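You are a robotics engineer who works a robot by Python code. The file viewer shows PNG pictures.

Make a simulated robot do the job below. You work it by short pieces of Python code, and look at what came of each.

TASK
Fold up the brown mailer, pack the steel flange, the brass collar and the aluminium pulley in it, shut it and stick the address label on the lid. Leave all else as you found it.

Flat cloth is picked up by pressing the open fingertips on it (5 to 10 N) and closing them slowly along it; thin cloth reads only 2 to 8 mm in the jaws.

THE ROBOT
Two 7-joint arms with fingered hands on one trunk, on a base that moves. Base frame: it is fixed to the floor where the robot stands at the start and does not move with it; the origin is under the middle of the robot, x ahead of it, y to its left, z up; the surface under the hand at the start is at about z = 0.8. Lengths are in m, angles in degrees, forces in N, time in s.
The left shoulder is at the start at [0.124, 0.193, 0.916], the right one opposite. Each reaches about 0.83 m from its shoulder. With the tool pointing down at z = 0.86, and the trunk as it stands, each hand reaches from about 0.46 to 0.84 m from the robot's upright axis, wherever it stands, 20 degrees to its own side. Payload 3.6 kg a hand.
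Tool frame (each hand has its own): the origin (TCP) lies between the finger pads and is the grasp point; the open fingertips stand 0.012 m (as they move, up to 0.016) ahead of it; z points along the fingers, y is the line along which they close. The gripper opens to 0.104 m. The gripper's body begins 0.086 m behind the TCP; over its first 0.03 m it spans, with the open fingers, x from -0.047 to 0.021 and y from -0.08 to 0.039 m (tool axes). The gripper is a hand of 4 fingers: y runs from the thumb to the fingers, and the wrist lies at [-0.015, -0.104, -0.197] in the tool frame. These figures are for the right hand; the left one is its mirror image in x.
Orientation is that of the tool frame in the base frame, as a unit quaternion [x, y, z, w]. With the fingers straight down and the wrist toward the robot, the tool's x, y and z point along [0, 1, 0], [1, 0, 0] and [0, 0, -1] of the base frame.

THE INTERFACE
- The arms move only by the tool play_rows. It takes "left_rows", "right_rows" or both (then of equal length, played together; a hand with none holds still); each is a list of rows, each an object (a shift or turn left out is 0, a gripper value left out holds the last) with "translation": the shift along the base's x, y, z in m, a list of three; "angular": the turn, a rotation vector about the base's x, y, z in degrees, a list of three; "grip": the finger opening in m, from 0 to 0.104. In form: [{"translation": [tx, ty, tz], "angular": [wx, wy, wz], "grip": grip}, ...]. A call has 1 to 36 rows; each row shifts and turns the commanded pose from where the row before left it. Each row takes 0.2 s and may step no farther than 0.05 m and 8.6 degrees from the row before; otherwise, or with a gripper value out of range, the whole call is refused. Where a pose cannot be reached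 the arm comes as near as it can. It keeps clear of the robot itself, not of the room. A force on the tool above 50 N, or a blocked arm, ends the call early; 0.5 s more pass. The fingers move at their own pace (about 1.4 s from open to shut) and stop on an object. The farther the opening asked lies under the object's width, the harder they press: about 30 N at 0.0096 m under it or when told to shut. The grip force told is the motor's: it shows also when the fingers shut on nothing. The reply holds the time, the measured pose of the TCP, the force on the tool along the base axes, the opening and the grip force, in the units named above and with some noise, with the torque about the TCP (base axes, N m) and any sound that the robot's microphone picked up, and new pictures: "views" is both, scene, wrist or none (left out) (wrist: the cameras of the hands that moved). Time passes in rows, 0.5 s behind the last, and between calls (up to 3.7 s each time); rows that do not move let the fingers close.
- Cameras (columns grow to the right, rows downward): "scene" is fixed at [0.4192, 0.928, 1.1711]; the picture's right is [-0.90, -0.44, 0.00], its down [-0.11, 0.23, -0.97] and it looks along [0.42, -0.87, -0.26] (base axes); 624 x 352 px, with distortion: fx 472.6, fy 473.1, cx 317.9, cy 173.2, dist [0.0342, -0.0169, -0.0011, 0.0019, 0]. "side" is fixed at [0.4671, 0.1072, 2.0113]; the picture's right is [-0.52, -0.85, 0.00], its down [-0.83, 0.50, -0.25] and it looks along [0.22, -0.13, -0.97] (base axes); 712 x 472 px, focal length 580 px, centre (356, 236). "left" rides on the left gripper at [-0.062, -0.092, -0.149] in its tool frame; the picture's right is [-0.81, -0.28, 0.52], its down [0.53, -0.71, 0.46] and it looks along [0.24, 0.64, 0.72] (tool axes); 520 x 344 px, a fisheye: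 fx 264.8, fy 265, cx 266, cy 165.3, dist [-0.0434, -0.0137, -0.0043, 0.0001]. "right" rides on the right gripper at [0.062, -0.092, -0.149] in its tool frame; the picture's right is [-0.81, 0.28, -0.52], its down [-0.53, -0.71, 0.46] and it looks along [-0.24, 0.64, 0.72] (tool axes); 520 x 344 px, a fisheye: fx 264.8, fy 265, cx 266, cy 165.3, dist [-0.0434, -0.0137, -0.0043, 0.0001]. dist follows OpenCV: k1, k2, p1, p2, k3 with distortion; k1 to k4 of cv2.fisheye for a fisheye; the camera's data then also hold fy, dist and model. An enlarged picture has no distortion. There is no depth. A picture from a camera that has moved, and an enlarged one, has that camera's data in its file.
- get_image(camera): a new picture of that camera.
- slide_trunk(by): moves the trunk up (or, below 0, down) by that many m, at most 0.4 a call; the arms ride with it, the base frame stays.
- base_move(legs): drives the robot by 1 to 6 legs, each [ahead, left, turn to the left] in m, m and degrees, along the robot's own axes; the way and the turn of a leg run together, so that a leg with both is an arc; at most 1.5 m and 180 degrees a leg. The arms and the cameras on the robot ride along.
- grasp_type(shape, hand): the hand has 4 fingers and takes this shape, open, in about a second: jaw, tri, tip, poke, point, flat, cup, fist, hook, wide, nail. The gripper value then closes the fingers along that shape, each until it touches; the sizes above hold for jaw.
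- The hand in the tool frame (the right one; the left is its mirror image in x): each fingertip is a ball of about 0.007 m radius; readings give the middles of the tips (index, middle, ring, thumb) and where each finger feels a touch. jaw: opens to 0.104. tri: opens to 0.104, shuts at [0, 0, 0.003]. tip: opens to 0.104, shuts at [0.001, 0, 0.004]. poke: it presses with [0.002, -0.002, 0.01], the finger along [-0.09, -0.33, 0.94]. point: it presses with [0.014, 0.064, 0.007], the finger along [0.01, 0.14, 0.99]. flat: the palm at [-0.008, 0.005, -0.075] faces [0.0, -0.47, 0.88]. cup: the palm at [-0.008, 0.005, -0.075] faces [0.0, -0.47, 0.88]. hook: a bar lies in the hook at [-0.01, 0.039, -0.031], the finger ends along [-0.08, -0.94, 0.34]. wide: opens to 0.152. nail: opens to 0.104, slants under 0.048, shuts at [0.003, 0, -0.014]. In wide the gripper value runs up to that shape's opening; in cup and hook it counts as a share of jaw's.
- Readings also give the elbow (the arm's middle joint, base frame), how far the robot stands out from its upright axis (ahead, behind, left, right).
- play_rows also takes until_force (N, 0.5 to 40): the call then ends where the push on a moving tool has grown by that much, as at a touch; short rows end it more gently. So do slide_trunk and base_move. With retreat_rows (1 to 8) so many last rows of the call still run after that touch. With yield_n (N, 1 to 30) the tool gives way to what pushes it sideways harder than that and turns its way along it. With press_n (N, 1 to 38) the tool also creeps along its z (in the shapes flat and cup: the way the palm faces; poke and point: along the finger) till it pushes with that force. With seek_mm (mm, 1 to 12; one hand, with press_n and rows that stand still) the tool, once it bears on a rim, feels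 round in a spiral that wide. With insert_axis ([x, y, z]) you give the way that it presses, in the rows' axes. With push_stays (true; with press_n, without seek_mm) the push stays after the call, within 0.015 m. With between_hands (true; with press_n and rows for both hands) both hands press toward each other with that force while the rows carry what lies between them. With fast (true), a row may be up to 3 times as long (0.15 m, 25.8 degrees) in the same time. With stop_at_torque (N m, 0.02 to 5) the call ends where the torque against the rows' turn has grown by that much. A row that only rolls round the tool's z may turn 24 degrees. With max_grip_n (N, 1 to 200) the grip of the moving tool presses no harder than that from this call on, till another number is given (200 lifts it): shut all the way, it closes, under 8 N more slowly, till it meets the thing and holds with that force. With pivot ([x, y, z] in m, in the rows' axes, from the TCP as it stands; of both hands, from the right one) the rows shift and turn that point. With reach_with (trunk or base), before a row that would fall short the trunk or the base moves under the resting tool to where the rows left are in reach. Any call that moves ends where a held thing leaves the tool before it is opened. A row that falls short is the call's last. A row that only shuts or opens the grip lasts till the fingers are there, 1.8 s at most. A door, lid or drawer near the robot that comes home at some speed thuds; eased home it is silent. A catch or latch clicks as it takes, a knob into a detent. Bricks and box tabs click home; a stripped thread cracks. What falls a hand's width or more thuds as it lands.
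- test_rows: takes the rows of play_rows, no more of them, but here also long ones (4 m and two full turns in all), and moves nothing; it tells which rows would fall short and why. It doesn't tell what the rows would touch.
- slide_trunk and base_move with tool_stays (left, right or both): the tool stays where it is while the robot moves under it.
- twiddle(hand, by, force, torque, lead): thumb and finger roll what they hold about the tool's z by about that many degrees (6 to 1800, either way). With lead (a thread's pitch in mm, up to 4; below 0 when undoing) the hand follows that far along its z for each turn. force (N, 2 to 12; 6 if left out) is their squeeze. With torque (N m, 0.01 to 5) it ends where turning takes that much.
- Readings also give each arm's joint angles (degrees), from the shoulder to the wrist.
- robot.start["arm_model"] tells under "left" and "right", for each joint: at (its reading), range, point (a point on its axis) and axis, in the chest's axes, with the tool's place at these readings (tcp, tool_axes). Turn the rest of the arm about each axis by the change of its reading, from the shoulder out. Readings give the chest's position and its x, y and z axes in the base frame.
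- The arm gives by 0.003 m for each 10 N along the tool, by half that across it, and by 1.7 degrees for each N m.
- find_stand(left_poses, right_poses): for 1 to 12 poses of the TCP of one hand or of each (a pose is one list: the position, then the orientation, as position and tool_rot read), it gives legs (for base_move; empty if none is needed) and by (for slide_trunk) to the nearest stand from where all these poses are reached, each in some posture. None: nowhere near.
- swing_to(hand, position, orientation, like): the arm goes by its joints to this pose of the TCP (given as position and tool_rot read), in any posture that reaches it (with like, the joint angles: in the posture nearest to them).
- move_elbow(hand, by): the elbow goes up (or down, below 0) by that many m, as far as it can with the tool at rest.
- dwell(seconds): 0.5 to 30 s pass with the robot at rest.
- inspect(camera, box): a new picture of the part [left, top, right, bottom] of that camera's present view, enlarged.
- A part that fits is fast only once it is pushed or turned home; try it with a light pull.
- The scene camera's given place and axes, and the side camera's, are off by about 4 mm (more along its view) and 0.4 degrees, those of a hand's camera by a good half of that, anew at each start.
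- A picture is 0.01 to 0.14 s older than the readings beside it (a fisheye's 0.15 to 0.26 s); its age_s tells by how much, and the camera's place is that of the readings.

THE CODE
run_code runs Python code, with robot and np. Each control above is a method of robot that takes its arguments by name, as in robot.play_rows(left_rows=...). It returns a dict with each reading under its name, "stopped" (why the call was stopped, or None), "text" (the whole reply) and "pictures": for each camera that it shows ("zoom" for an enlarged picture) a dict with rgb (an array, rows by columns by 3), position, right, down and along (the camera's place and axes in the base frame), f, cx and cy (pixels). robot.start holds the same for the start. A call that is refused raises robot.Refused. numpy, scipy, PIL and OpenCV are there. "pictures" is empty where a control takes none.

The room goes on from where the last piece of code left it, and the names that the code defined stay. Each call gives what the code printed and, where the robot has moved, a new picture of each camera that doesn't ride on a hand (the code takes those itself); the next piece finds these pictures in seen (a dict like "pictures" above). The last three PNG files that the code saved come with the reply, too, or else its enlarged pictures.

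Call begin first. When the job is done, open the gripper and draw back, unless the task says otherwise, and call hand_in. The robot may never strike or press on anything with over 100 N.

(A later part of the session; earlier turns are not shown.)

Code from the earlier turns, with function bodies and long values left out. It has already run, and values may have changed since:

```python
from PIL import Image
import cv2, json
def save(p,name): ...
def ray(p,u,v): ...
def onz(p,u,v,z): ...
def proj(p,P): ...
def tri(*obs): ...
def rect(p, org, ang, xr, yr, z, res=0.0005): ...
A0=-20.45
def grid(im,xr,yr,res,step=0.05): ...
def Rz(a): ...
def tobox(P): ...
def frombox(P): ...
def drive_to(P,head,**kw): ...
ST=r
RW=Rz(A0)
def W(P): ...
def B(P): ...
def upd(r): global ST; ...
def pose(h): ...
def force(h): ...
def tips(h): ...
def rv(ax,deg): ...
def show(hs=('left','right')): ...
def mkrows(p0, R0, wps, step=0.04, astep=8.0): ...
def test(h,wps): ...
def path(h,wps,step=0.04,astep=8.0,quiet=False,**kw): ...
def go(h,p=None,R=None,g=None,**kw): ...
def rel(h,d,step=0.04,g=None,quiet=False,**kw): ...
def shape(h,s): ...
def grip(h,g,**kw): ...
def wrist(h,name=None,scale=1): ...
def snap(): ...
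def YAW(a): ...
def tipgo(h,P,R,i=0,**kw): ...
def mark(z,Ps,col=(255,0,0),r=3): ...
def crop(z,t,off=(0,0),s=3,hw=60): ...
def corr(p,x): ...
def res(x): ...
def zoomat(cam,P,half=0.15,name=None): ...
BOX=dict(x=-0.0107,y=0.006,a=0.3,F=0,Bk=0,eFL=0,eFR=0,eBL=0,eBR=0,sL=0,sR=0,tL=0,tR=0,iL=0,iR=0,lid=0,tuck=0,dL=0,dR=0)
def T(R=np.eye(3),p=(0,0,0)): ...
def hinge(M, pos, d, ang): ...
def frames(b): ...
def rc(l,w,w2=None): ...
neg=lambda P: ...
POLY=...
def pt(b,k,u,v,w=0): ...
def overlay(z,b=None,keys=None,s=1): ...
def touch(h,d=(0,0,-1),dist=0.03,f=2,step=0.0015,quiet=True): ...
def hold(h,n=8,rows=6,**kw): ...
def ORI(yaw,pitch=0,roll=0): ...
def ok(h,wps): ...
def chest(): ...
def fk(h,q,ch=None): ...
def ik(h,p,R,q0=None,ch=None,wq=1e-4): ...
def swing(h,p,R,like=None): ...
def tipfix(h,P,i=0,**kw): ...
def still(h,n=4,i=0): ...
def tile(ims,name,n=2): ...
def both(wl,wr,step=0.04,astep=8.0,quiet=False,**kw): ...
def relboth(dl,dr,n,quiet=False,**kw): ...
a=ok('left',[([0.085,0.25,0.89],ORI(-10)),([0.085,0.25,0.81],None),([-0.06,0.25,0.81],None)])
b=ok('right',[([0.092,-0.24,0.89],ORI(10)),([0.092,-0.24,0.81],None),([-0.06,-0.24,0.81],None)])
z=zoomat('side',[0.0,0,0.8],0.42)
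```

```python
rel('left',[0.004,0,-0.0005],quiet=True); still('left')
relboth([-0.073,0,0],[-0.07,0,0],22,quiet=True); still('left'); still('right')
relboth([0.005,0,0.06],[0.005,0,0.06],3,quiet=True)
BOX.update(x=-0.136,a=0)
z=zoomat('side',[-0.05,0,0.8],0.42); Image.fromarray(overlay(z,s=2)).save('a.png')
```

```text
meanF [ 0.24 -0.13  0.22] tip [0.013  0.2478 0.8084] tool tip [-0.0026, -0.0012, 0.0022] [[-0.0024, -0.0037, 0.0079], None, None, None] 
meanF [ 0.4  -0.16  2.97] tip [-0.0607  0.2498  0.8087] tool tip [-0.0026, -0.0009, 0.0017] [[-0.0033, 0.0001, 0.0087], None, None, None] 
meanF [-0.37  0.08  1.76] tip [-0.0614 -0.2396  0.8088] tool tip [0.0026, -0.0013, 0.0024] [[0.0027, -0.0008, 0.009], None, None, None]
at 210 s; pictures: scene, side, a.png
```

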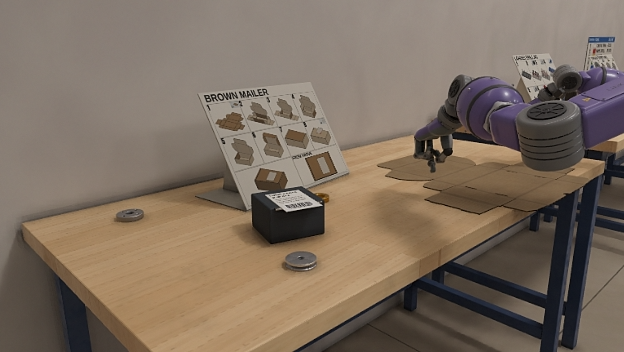

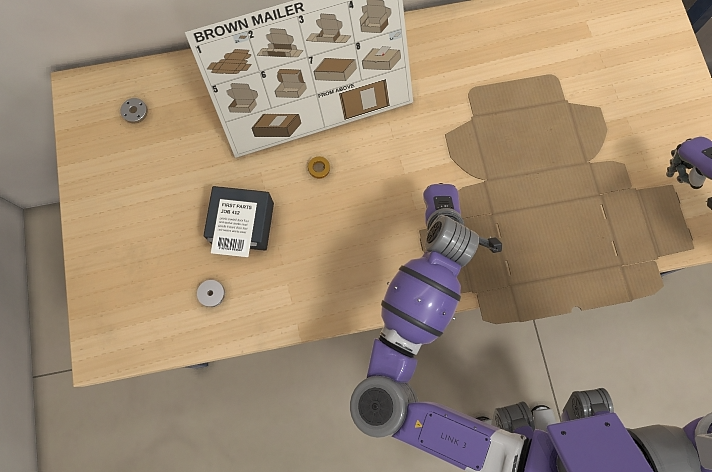

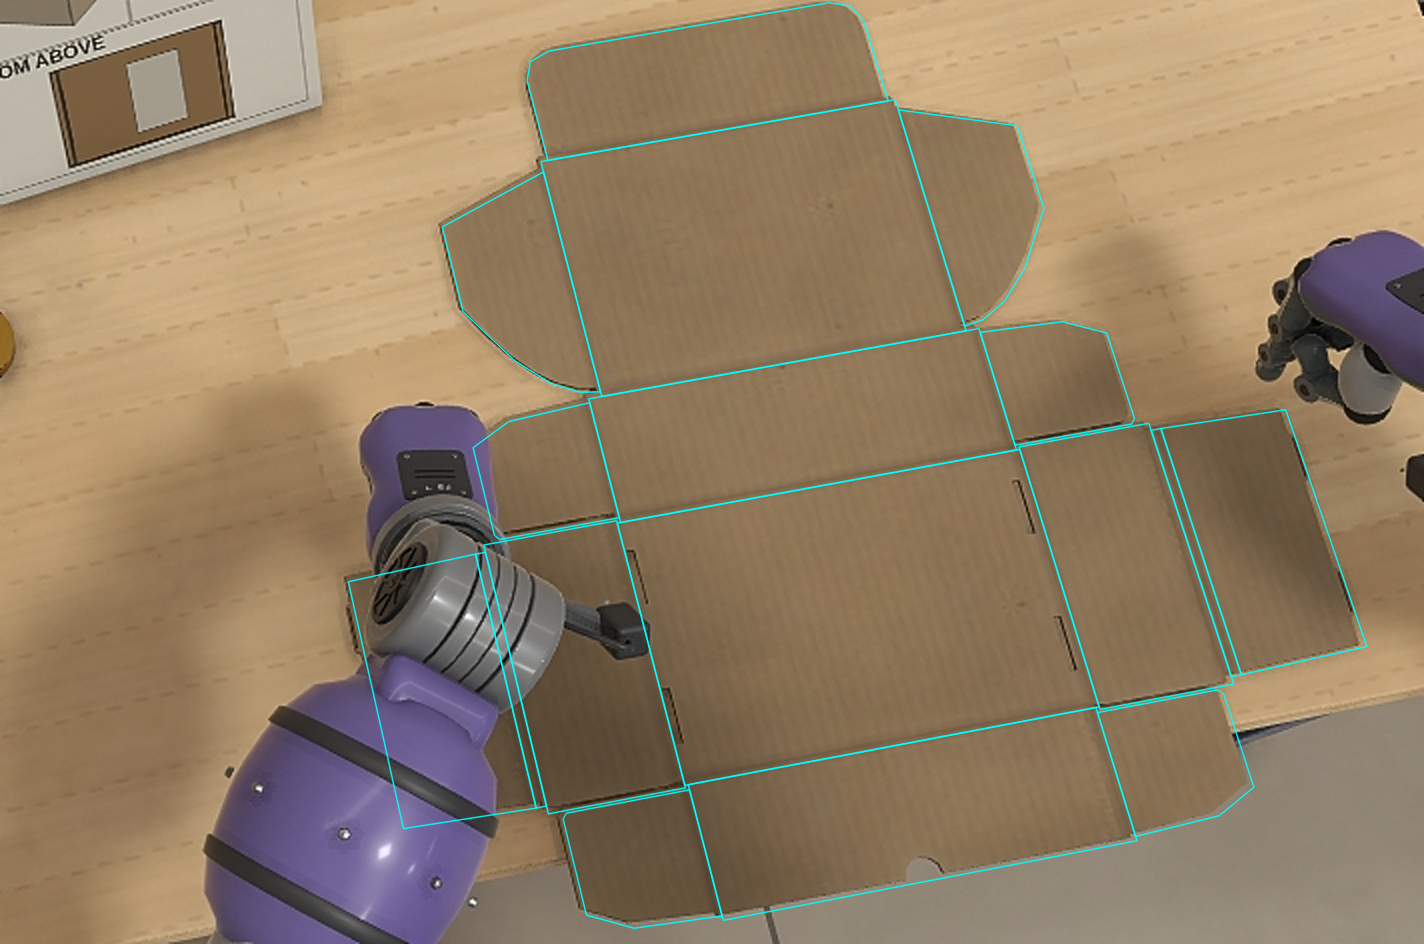

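```python
BOX.update(x=-0.135,y=0.007,a=-0.1)
upd(drive_to(B([-0.70,0,0]),A0)); print(W(list(ST['robot x, y, heading'][:2])+[0]),ST['robot x, y, heading'],ST['stopped'])
shape('left','jaw'); grip('left',0.07); shape('right','jaw'); grip('right',0.104)
path('left',[([-0.095,0.07,0.90],YAW(-80)),([-0.095,0.07,0.825],None)],quiet=True)
touch('left',f=2.5); hold('left',12)
Rr=ORI(10,35)
def tcp_for(h,P,R,i): return np.array(P)-R@np.array(TIP[h][i])
TIP={'right':[[0.006,0.059,0.003],[-0.011,0.059,0.004],[-0.028,0.06,0],[0,-0.0595,0.002]]}
TIP['left']=[[-a,b,c] for a,b,c in TIP['right']]
wp=[([-0.2,-0.2,0.9],ORI(10,10)),(tcp_for('right',[-0.33,-0.06,0.84],Rr,3),Rr),(tcp_for('right',[-0.32,-0.06,0.775],Rr,3),Rr)]
if ok('right',wp): path('right',wp); print(tips('right'),W(ST['right_elbow']))
zoomat('scene',[-0.25,-0.05,0.84],0.18,'b.png')
```

```text
[-0.7009 -0.0001  0.    ] [-0.0323, -0.2242, -20.5] None
left jaw [[-0.0051, 0.0531, 0.0046], [0.0119, 0.0539, 0.0038], [0.0267, 0.0498, 0.0026], [-0.0004, -0.0558, 0.0031]]
left w 0.071 gf 0.0 [[-0.0058, 0.042, 0.0038], [0.0107, 0.042, 0.004], [0.027, 0.0433, -0.0005], [-0.0002, -0.0425, 0.0033]]
right jaw [[0.0063, 0.054, 0.0037], [-0.0111, 0.0522, 0.004], [-0.0279, 0.0545, 0.002], [0.0012, -0.0566, 0.0021]]
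right w 0.098 gf 0.1 [[0.0063, 0.054, 0.0037], [-0.0105, 0.0605, 0.0036], [-0.0276, 0.0604, -0.0002], [0.0006, -0.0594, 0.0024]]
t 222.5 stopped None
  left jaw p [-0.0919  0.0684  0.8131] y [ 0.17 -0.99  0.01] z [ 0.   -0.01 -1.  ] F [-2.9  2.4 11.4] w 0.066 gf 0.0 q [90.4, 23.1, -54.7, 60.9, 85.8, -71.7, -56.0]
  >> left_mean force: [-1.21, 1.23, 10.01] | left_still pressing with: 12 | left_touch: [-, [0.009, 0.042, 0.0117], -, [-0.0038, -0.0487, 0.0109]] | right_mean force: [0.05, 0.01, 0.07] | left joints allow a turn about the tool's z of: [30.0, -180.0]
right hand would fall short: row 2 (row 2: joint 4 at its end (1 is at the shoulder); short by 0.064 m and 9.0 degrees; another posture of the arm reaches the last pose; with reach_with the robot looks for a place from which the rows are in reach)
at 223 s; pictures: scene, side, b.png
```

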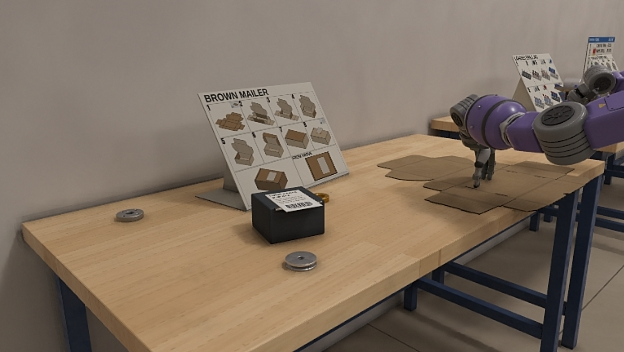

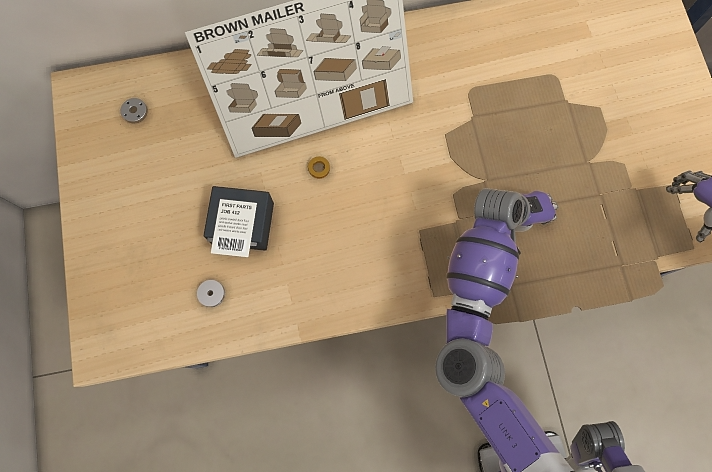

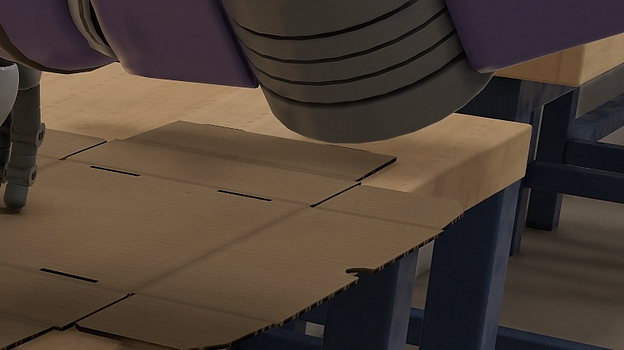

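```python
upd(robot.base_move(legs=[[-0.05,0,0]],tool_stays='left')); show('left')
hold('left',12)
Rr=ORI(5,30)
wp=[([-0.2,-0.15,0.89],ORI(5,10)),(tcp_for('right',[-0.315,-0.05,0.83],Rr,3),Rr),(tcp_for('right',[-0.315,-0.05,0.78],Rr,3),Rr)]
if ok('right',wp): path('right',wp); print(tips('right'),W(ST['right_elbow']))
zoomat('scene',[-0.25,-0.05,0.84],0.18,'b.png')
```

```text
t 226.3 stopped None
  left jaw p [-0.0933  0.0681  0.815 ] y [ 0.18 -0.98  0.  ] z [ 0. -0. -1.] F [ 2.  -0.2 10.4] w 0.067 gf 0.9 q [100.1, 9.3, -53.2, 27.8, 87.1, -73.4, -73.0]
  >> left_still pressing with: 12 | left_touch: [[-0.0089, 0.0434, 0.0125], [0.0087, 0.0421, 0.0118], -, [-0.0022, -0.0437, 0.0121]]
t 227.8 stopped None
  left jaw p [-0.0923  0.0685  0.8148] y [ 0.17 -0.98  0.  ] z [ 0. -0. -1.] F [ 1.2  0.  12.1] w 0.067 gf 0.6 q [100.0, 9.4, -53.2, 28.1, 87.1, -73.4, -72.9]
  >> left_mean force: [0.26, -0.39, 12.06] | left_still pressing with: 12 | left_touch: [[-0.0102, 0.043, 0.0114], [0.0093, 0.0419, 0.0126], -, [-0.0035, -0.0438, 0.0118]] | right_mean force: [0.31, 0.01, 0.29] | left joints allow a turn about the tool's z of: [0.0, -150.0]
every row is in reach
t 230.2 stopped None
  right jaw p [-0.2643 -0.0454  0.8116] y [0.86 0.08 0.5 ] z [ 0.5   0.04 -0.87] F [ 0.  -0.1  0.1] w 0.0979 gf 0.0 q [53.1, 32.8, -62.8, 124.7, -25.2, -74.0, 67.8]
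  >> left_still pressing with: 12 | left_touch: [[-0.0096, 0.0434, 0.012], [0.0088, 0.0428, 0.0122], -, [-0.0031, -0.045, 0.0125]] | right joints allow a turn about the tool's z of: [110.0, -310.0]
[[-0.2164 -0.0349  0.8354]
 [-0.2094 -0.0511  0.8388]
 [-0.21   -0.0683  0.8422]
 [-0.3144 -0.0492  0.7798]] [-0.5599 -0.3418  0.8861]
at 230 s; pictures: scene, side, b.png
```

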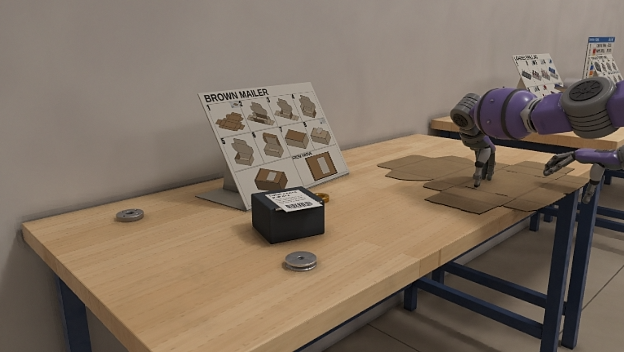

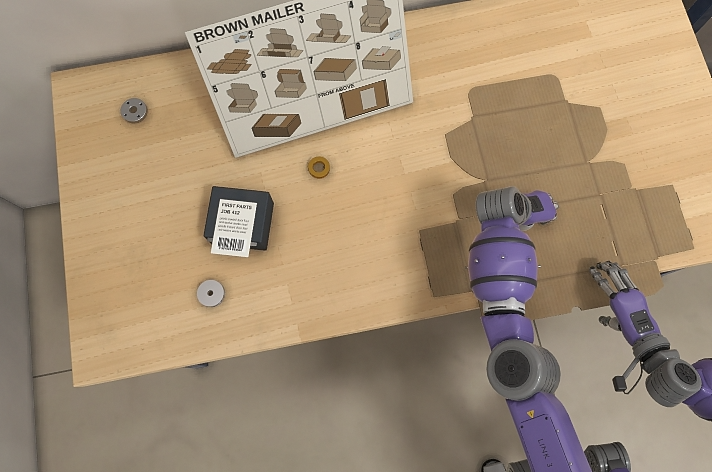

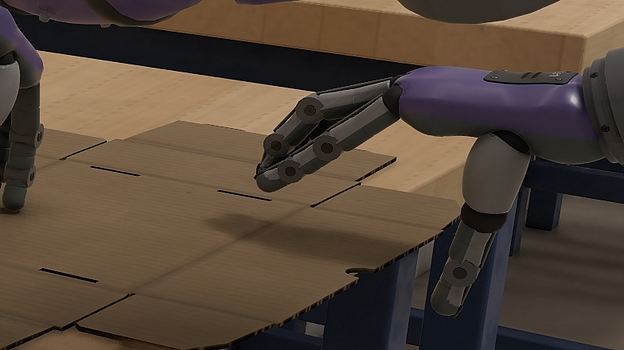

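```python
rel('right',[-0.015,0,0.04],quiet=True)
shape('right','nail'); grip('right',0.044)
THN=np.array([0.001,-0.029,-0.0145])
Rr=ORI(0,28)
def th(P,R): return (np.array(P)-R@THN,R)
path('right',[th([-0.312,-0.045,0.82],Rr),th([-0.312,-0.045,0.789],Rr),th([-0.283,-0.045,0.789],Rr)],step=0.01)
still('right',i=3)
def arcpt(key,ang,u,v,w,b=None):
    b=dict(b or BOX); b[key]=ang; return pt(b,key,u,v,w)
print(arcpt('F',0,0.069,0.052,-0.0085))
for a0,a1 in ((0,15),(15,30),(30,45)):
    path('right',[th(arcpt('F',a,0.069,0.052,-0.0085),Rr) for a in np.linspace(a0,a1,6)[1:]],quiet=True); still('right',i=3)
BOX['F']=45
z=zoomat('scene',[-0.25,-0.0,0.84],0.2); Image.fromarray(overlay(z,keys=['F','floor'],s=2)).save('a.png')
```

```text
right nail [[0.0013, 0.0584, 0.0021], [-0.0086, -0.0035, -0.0406], [-0.0251, -0.008, -0.0499], [0.0006, -0.0594, 0.0024]]
right w 0.0436 gf 0.1 [[0.001, 0.0288, -0.0141], [-0.0084, -0.0039, -0.047], [-0.0247, -0.007, -0.0555], [0.0009, -0.0306, -0.0151]]
t 239.2 stopped None
  right nail p [-0.2514 -0.0462  0.7905] y [ 0.88 -0.    0.47] z [ 0.47  0.01 -0.88] F [-0.   0.1 -0.3] w 0.044 gf 0.1 q [53.6, 29.2, -62.6, 118.9, -25.6, -75.8, 70.3]
  >> left_still pressing with: 12 | left_touch: [[-0.0106, 0.0436, 0.0124], [0.0086, 0.0423, 0.0117], -, [-0.0024, -0.0449, 0.0119]] | right joints allow a turn about the tool's z of: [100.0, -310.0]
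meanF [-0.01 -0.12  0.24] tip [-0.2859 -0.0454  0.7896] tool tip [0.0009, -0.0306, -0.0151] None 
[-0.2831 -0.0447  0.7929]
meanF [-0.52 -0.62 -3.13] tip [-0.2814 -0.0467  0.8099] tool tip [0.0002, -0.029, -0.0142] [None, None, None, [0.0008, -0.0252, -0.0193]] 
meanF [-0.68 -0.05 -3.18] tip [-0.2808 -0.046   0.8274] tool tip [0.0011, -0.0299, -0.0148] [None, None, None, [0.0009, -0.0246, -0.0195]] 
meanF [-3.45 -1.62 -3.14] tip [-0.2702 -0.0435  0.8434] tool tip [0.0011, -0.0299, -0.0148] [None, None, None, [0.0007, -0.0256, -0.0184]]
at 248 s; pictures: scene, side, a.png
```

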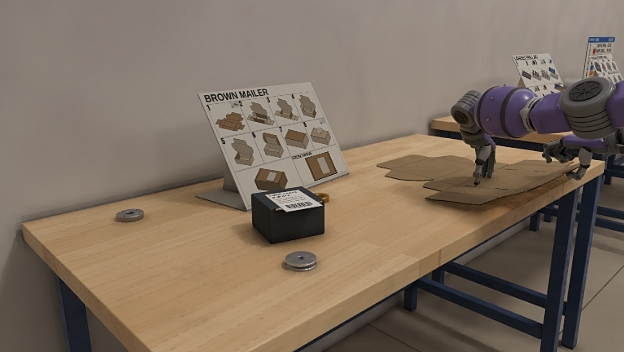

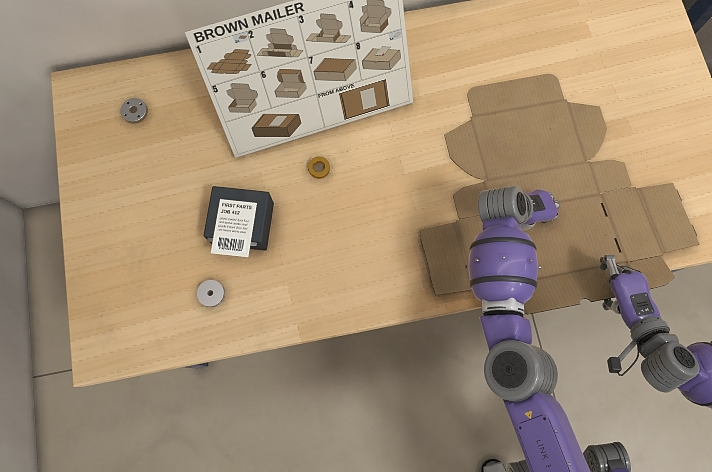

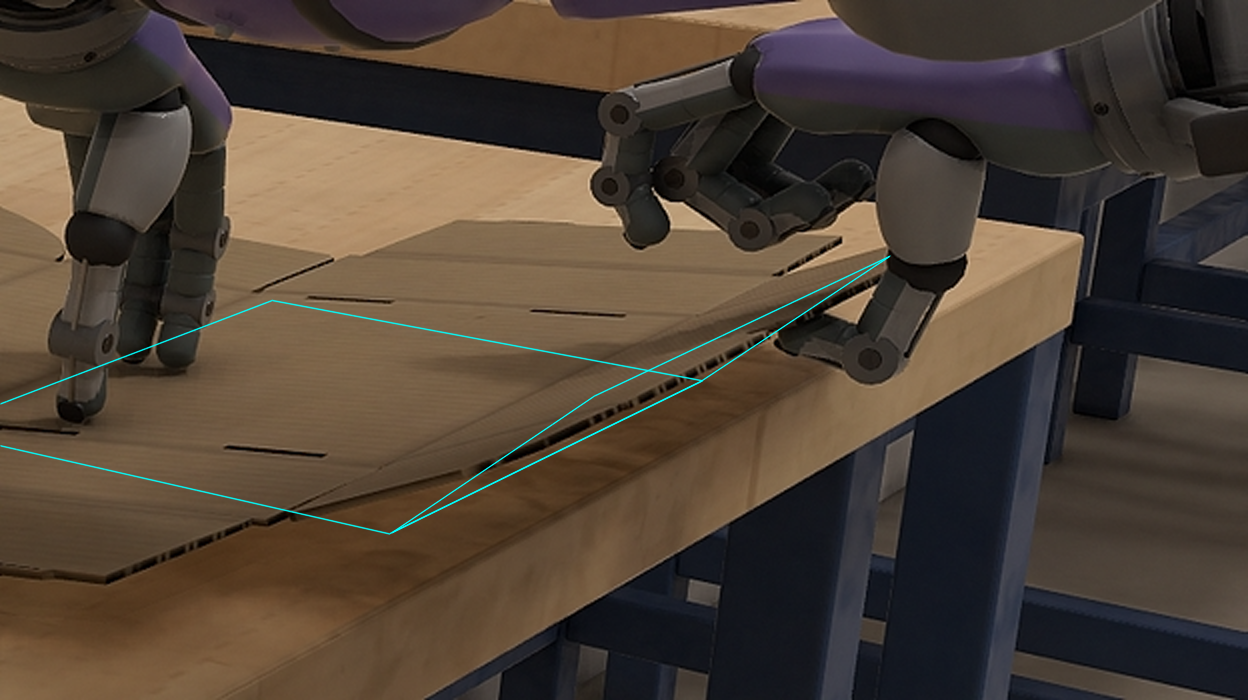

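```python
path('right',[th(arcpt('F',a,0.069,0.052,-0.0085),Rr) for a in np.linspace(45,0,10)[1:]]+[th([-0.30,-0.06,0.786],Rr)],quiet=True); still('right',i=3)
rel('left',[0,0,0.015],quiet=True)
grip('left',0.06)
path('left',[([-0.152,0.045,0.83],YAW(-75))]); 
z=zoomat('side',[-0.1,0,0.8],0.35); BOX['F']=0; Image.fromarray(overlay(z,s=2)).save('a.png')
z=zoomat('scene',[-0.25,-0.0,0.84],0.2); Image.fromarray(overlay(z,keys=['F','floor'],s=2)).save('b.png')
```

```text
meanF [0.21 0.19 0.78] tip [-0.2983 -0.0606  0.7865] tool tip [0.0011, -0.0299, -0.0148] [[0.0051, 0.0261, -0.0059], None, None, None] 
left w 0.0603 gf 0.1 [[-0.006, 0.037, 0.0045], [0.0109, 0.037, 0.0035], [0.0269, 0.0384, -0.0006], [0.0, -0.0384, 0.0034]]
t 254.2 stopped None
  left jaw p [-0.1504  0.0439  0.8279] y [ 0.26 -0.97 -0.  ] z [ 0.01  0.   -1.  ] F [-0.8 -0.8  0. ] w 0.0607 gf 0.1 q [89.4, 23.3, -54.4, 69.3, 79.7, -70.1, -42.7]
  >> right_touch: [[0.005, 0.0261, -0.0061], -, -, -] | left joints allow a turn about the tool's z of: [40.0, -170.0]
at 254 s; pictures: scene, side, a.png, b.png
```

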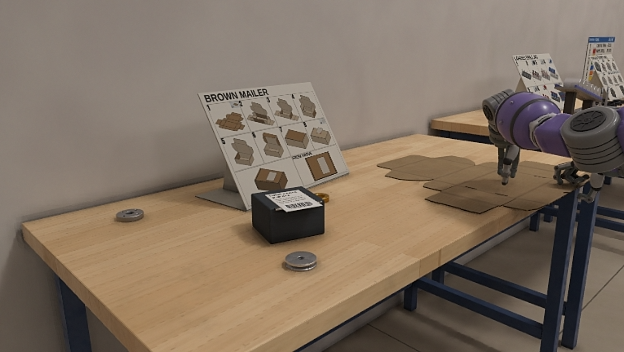

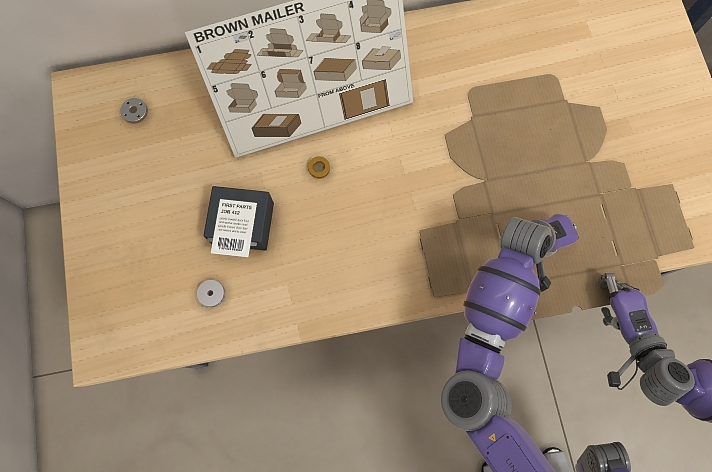

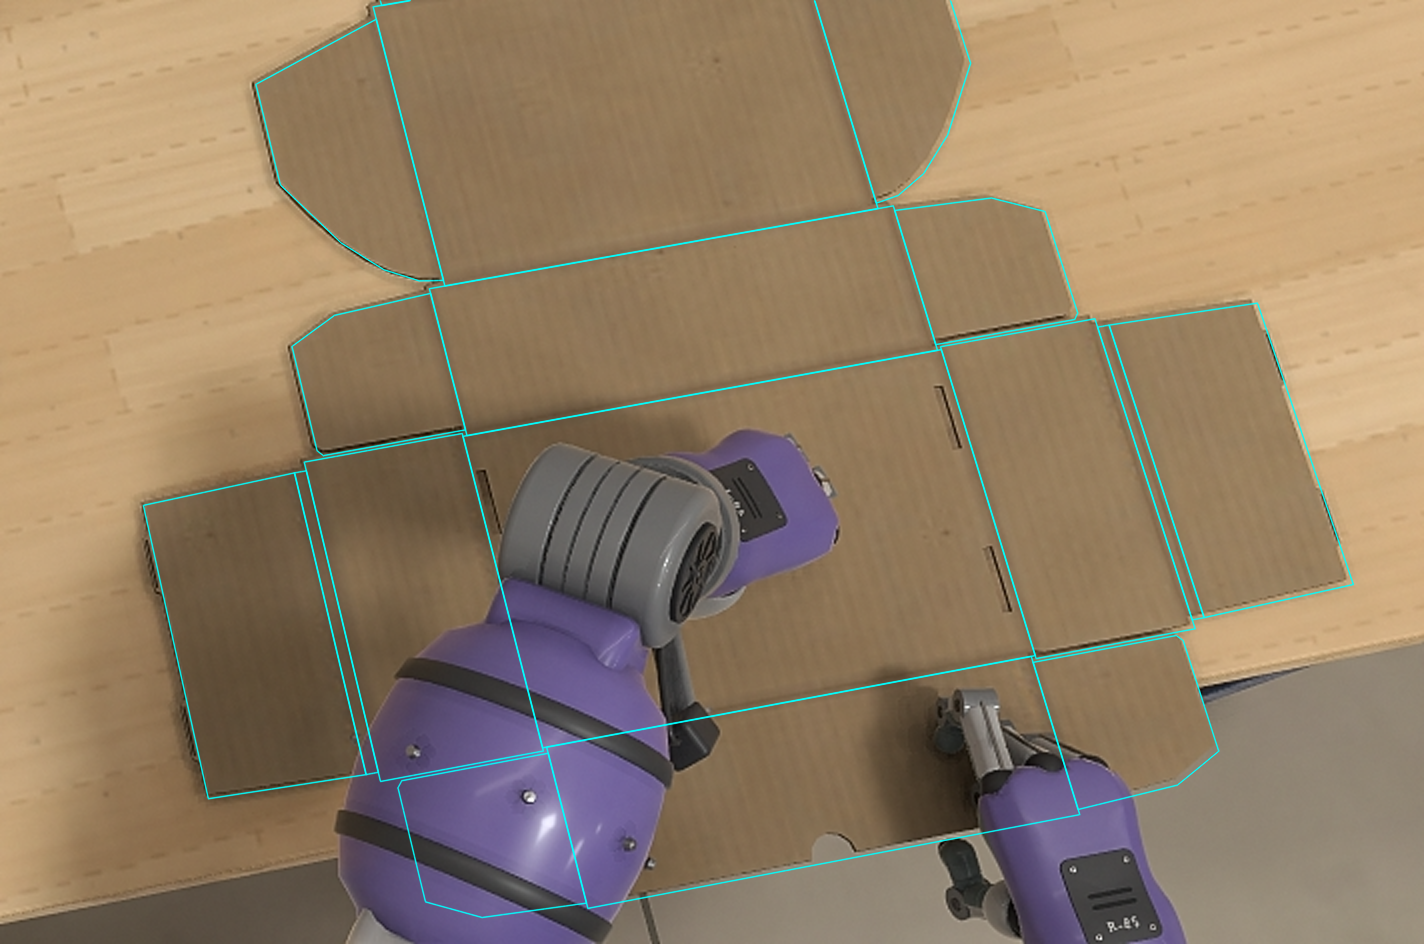

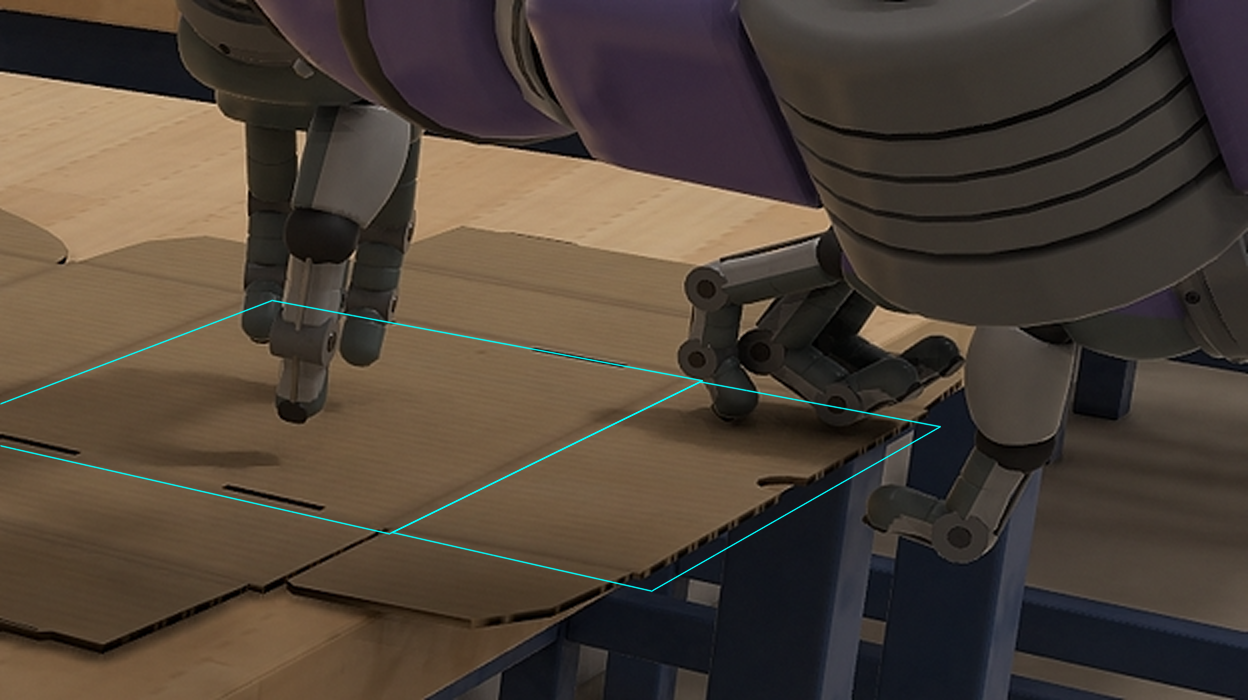

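```python
BOX.update(x=-0.133,y=0.009,a=0)
touch('left',f=2.5); hold('left',15)
path('right',[th([-0.30,-0.06,0.792],Rr),th([-0.281,-0.06,0.793],Rr)],step=0.01,quiet=True)
ims=[]
for a0,a1 in ((0,30),(30,60),(60,90)):
    path('right',[th(arcpt('F',a,0.068,0.068,-0.0085),Rr) for a in np.linspace(a0,a1,9)[1:]],quiet=True); still('right',i=3); print('   left',pose('left')[0],force('left'))
BOX['F']=90
z=zoomat('scene',[-0.2,-0.0,0.84],0.2); Image.fromarray(overlay(z,keys=['F','floor'],s=2)).save('a.png')
```

```text
t 259.0 stopped None
  left jaw p [-0.1496  0.0434  0.8152] y [ 0.26 -0.97  0.01] z [ 0.01 -0.01 -1.  ] F [-2.1  2.1 16. ] w 0.0589 gf 0.1 q [88.1, 22.5, -54.0, 67.2, 79.7, -68.7, -45.1]
  >> left_mean force: [-0.9, 1.39, 13.53] | left_still pressing with: 15 | left_touch: [[-0.0096, 0.0391, 0.012], [0.0076, 0.0364, 0.0126], -, [-0.004, -0.0433, 0.0109]] | right_mean force: [0.08, 0.04, 0.33] | left joints allow a turn about the tool's z of: [30.0, -170.0]
meanF [-0.49 -0.63 -4.38] tip [-0.2759 -0.0606  0.8254] tool tip [0.001, -0.0298, -0.0148] [None, None, None, [0.0016, -0.0239, -0.0189]] 
   left [-0.1491  0.0435  0.8154] [-1.7406  1.8057 13.5   ]
meanF [-2.01 -0.56 -3.9 ] tip [-0.2541 -0.0568  0.8558] tool tip [0.0015, -0.0303, -0.0148] [None, None, None, [-0.0003, -0.0242, -0.0167]] 
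   left [-0.1495  0.0424  0.8166] [-1.3689  0.2366 16.    ]
meanF [-3.33 -0.21 -1.71] tip [-0.2228 -0.0593  0.8712] tool tip [0.0015, -0.0303, -0.0148] [None, None, None, [-0.002, -0.0243, -0.0067]] 
   left [-0.148   0.0429  0.8149] [ 1.5548 -1.0211 14.3   ]
at 270 s; pictures: scene, side, a.png
```

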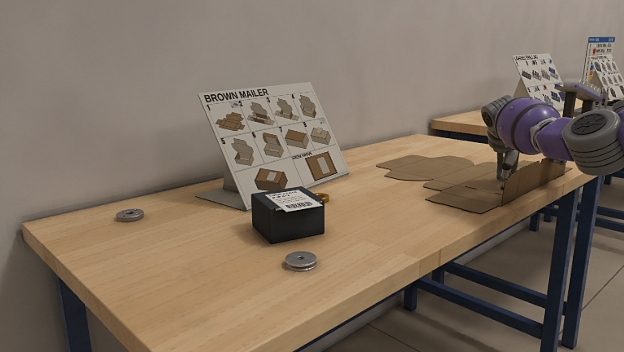

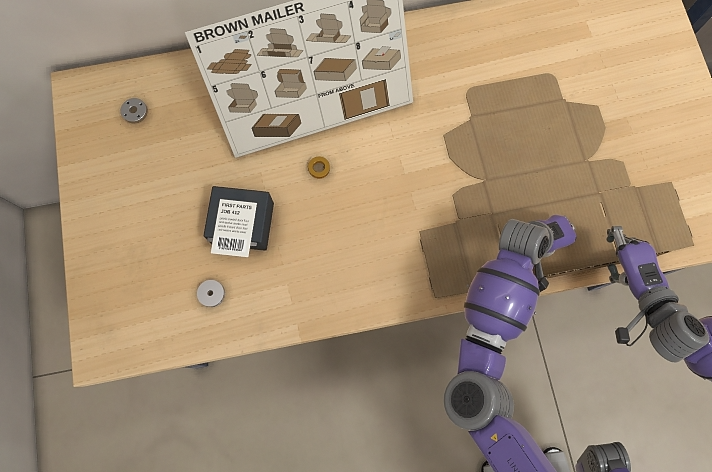

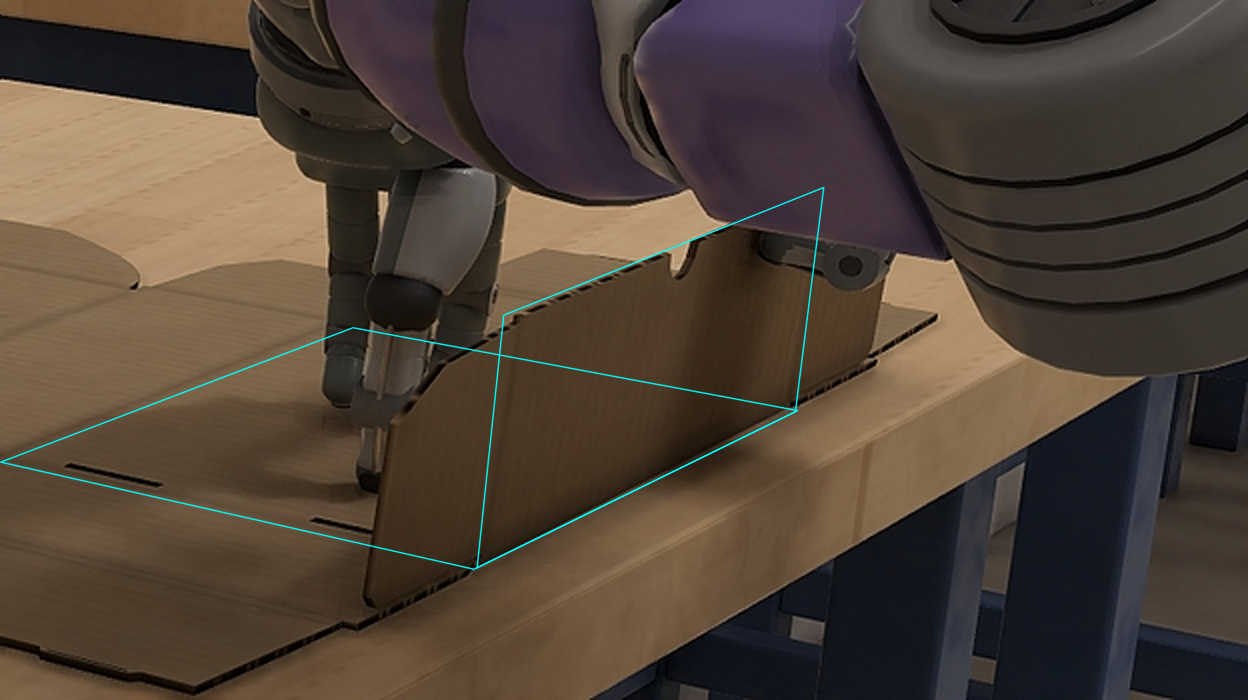

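```python
for a0,a1 in ((90,80),(80,70),(70,60),(60,45)):
    path('right',[th(arcpt('F',a,0.068,0.068,-0.0085),Rr) for a in np.linspace(a0,a1,4)[1:]],quiet=True); print(a1,end=' '); still('right',i=3)
def fan(z,key,angs,b=None,s=2,extra=['floor']):
    b=dict(b or BOX); im=overlay(z,b,keys=extra,s=s)
    for a in angs:
        b[key]=a; f=frames(b)
        for (u,v) in POLY[key]:
            if u>0.01:
                uv=(proj(z,B((f[key]@np.array([u,v,0,1]))[:3]))[0]+0.5)*s-0.5
                cv2.circle(im,(int(uv[0]),int(uv[1])),2,(255,0,0),-1); cv2.putText(im,str(a),(int(uv[0])-6,int(uv[1])-5),0,0.35,(255,255,0),1)
    return im
z=zoomat('scene',[-0.2,-0.0,0.84],0.2); Image.fromarray(fan(z,'F',range(40,101,10))).save('a.png')
```

```text
80 meanF [-2.05 -0.05  0.45] tip [-0.233  -0.0566  0.8661] tool tip [0.0015, -0.0303, -0.0148] [None, None, None, [-0.0014, -0.0243, -0.009]] 
70 meanF [-0.93  0.76 -0.41] tip [-0.2448 -0.0617  0.8632] tool tip [0.0009, -0.0304, -0.0152] [None, None, None, [0.0005, -0.0227, -0.0131]] 
60 meanF [-0.12  0.14 -0.13] tip [-0.2544 -0.0586  0.856 ] tool tip [0.0009, -0.0304, -0.0152] None 
45 meanF [-0.17 -0.26 -0.03] tip [-0.2683 -0.0595  0.8439] tool tip [0.0009, -0.0304, -0.0152] None
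at 278 s; pictures: scene, side, a.png
```

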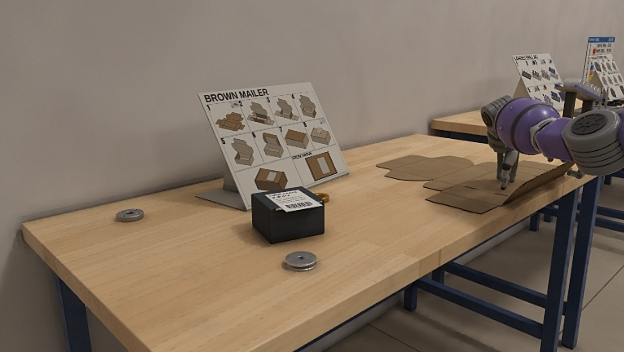

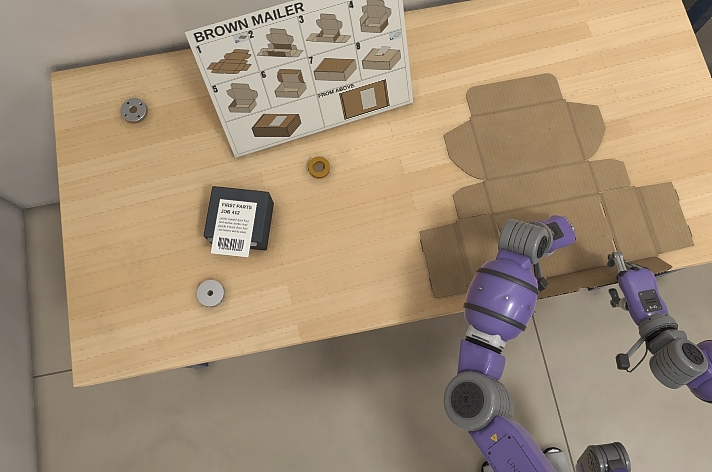

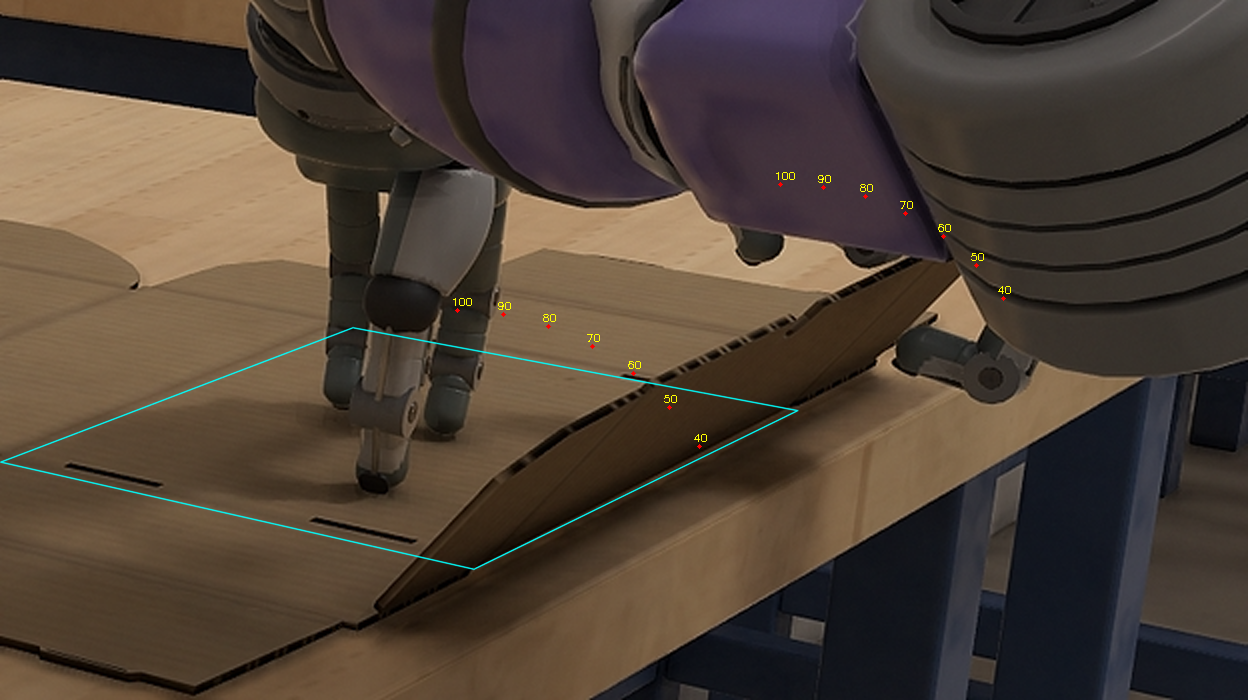

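```python
rel('left',[0,0,0.012],quiet=True); go('left',[-0.122,0.055,0.826],YAW(-80),quiet=True); touch('left',f=2.5); hold('left',14)
for a0,a1 in ((45,90),(90,110),(110,124)):
    path('right',[th(arcpt('F',a,0.068,0.068,-0.0085),Rr) for a in np.linspace(a0,a1,7)[1:]],quiet=True); print(a1,end=' '); still('right',i=3)
z=zoomat('scene',[-0.2,-0.0,0.84],0.2); Image.fromarray(fan(z,'F',range(80,131,10))).save('a.png')
path('right',[th(arcpt('F',a,0.068,0.068,-0.0085),Rr) for a in np.linspace(124,70,10)[1:]],quiet=True); still('right',i=3)
z=zoomat('scene',[-0.2,-0.0,0.84],0.2); Image.fromarray(fan(z,'F',range(80,131,10))).save('b.png')
```

```text
t 283.8 stopped None
  left jaw p [-0.1207  0.0531  0.8148] y [ 0.17 -0.98  0.  ] z [ 0.01 -0.   -1.  ] F [-0.6  0.5 15.2] w 0.0633 gf 0.0 q [93.1, 16.3, -52.6, 50.0, 83.1, -72.7, -59.9]
  >> left_mean force: [0.09, 0.65, 12.64] | left_still pressing with: 14 | left_touch: [-, [0.0077, 0.0361, 0.012], -, [-0.0036, -0.0438, 0.0117]] | right_mean force: [-0.08, -0.2, 0.12] | left joints allow a turn about the tool's z of: [10.0, -160.0]
90 meanF [-2.71 -0.17 -1.13] tip [-0.2223 -0.059   0.8692] tool tip [0.0009, -0.0304, -0.0152] [None, None, None, [-0.0019, -0.0243, -0.0064]] 
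110 meanF [-3.21  1.25  0.36] tip [-0.2003 -0.0601  0.8712] tool tip [0.0009, -0.0304, -0.0152] [None, None, None, [-0.0018, -0.0253, -0.0071]] 
124 meanF [-2.82 -1.47  2.38] tip [-0.1808 -0.0574  0.8608] tool tip [0.0009, -0.0304, -0.0152] [None, None, None, [-0.0019, -0.0249, -0.0078]] 
meanF [-0.14 -0.2  -0.06] tip [-0.2438 -0.0589  0.8612] tool tip [0.0009, -0.0304, -0.0152] None
at 296 s; pictures: scene, side, a.png, b.png
```

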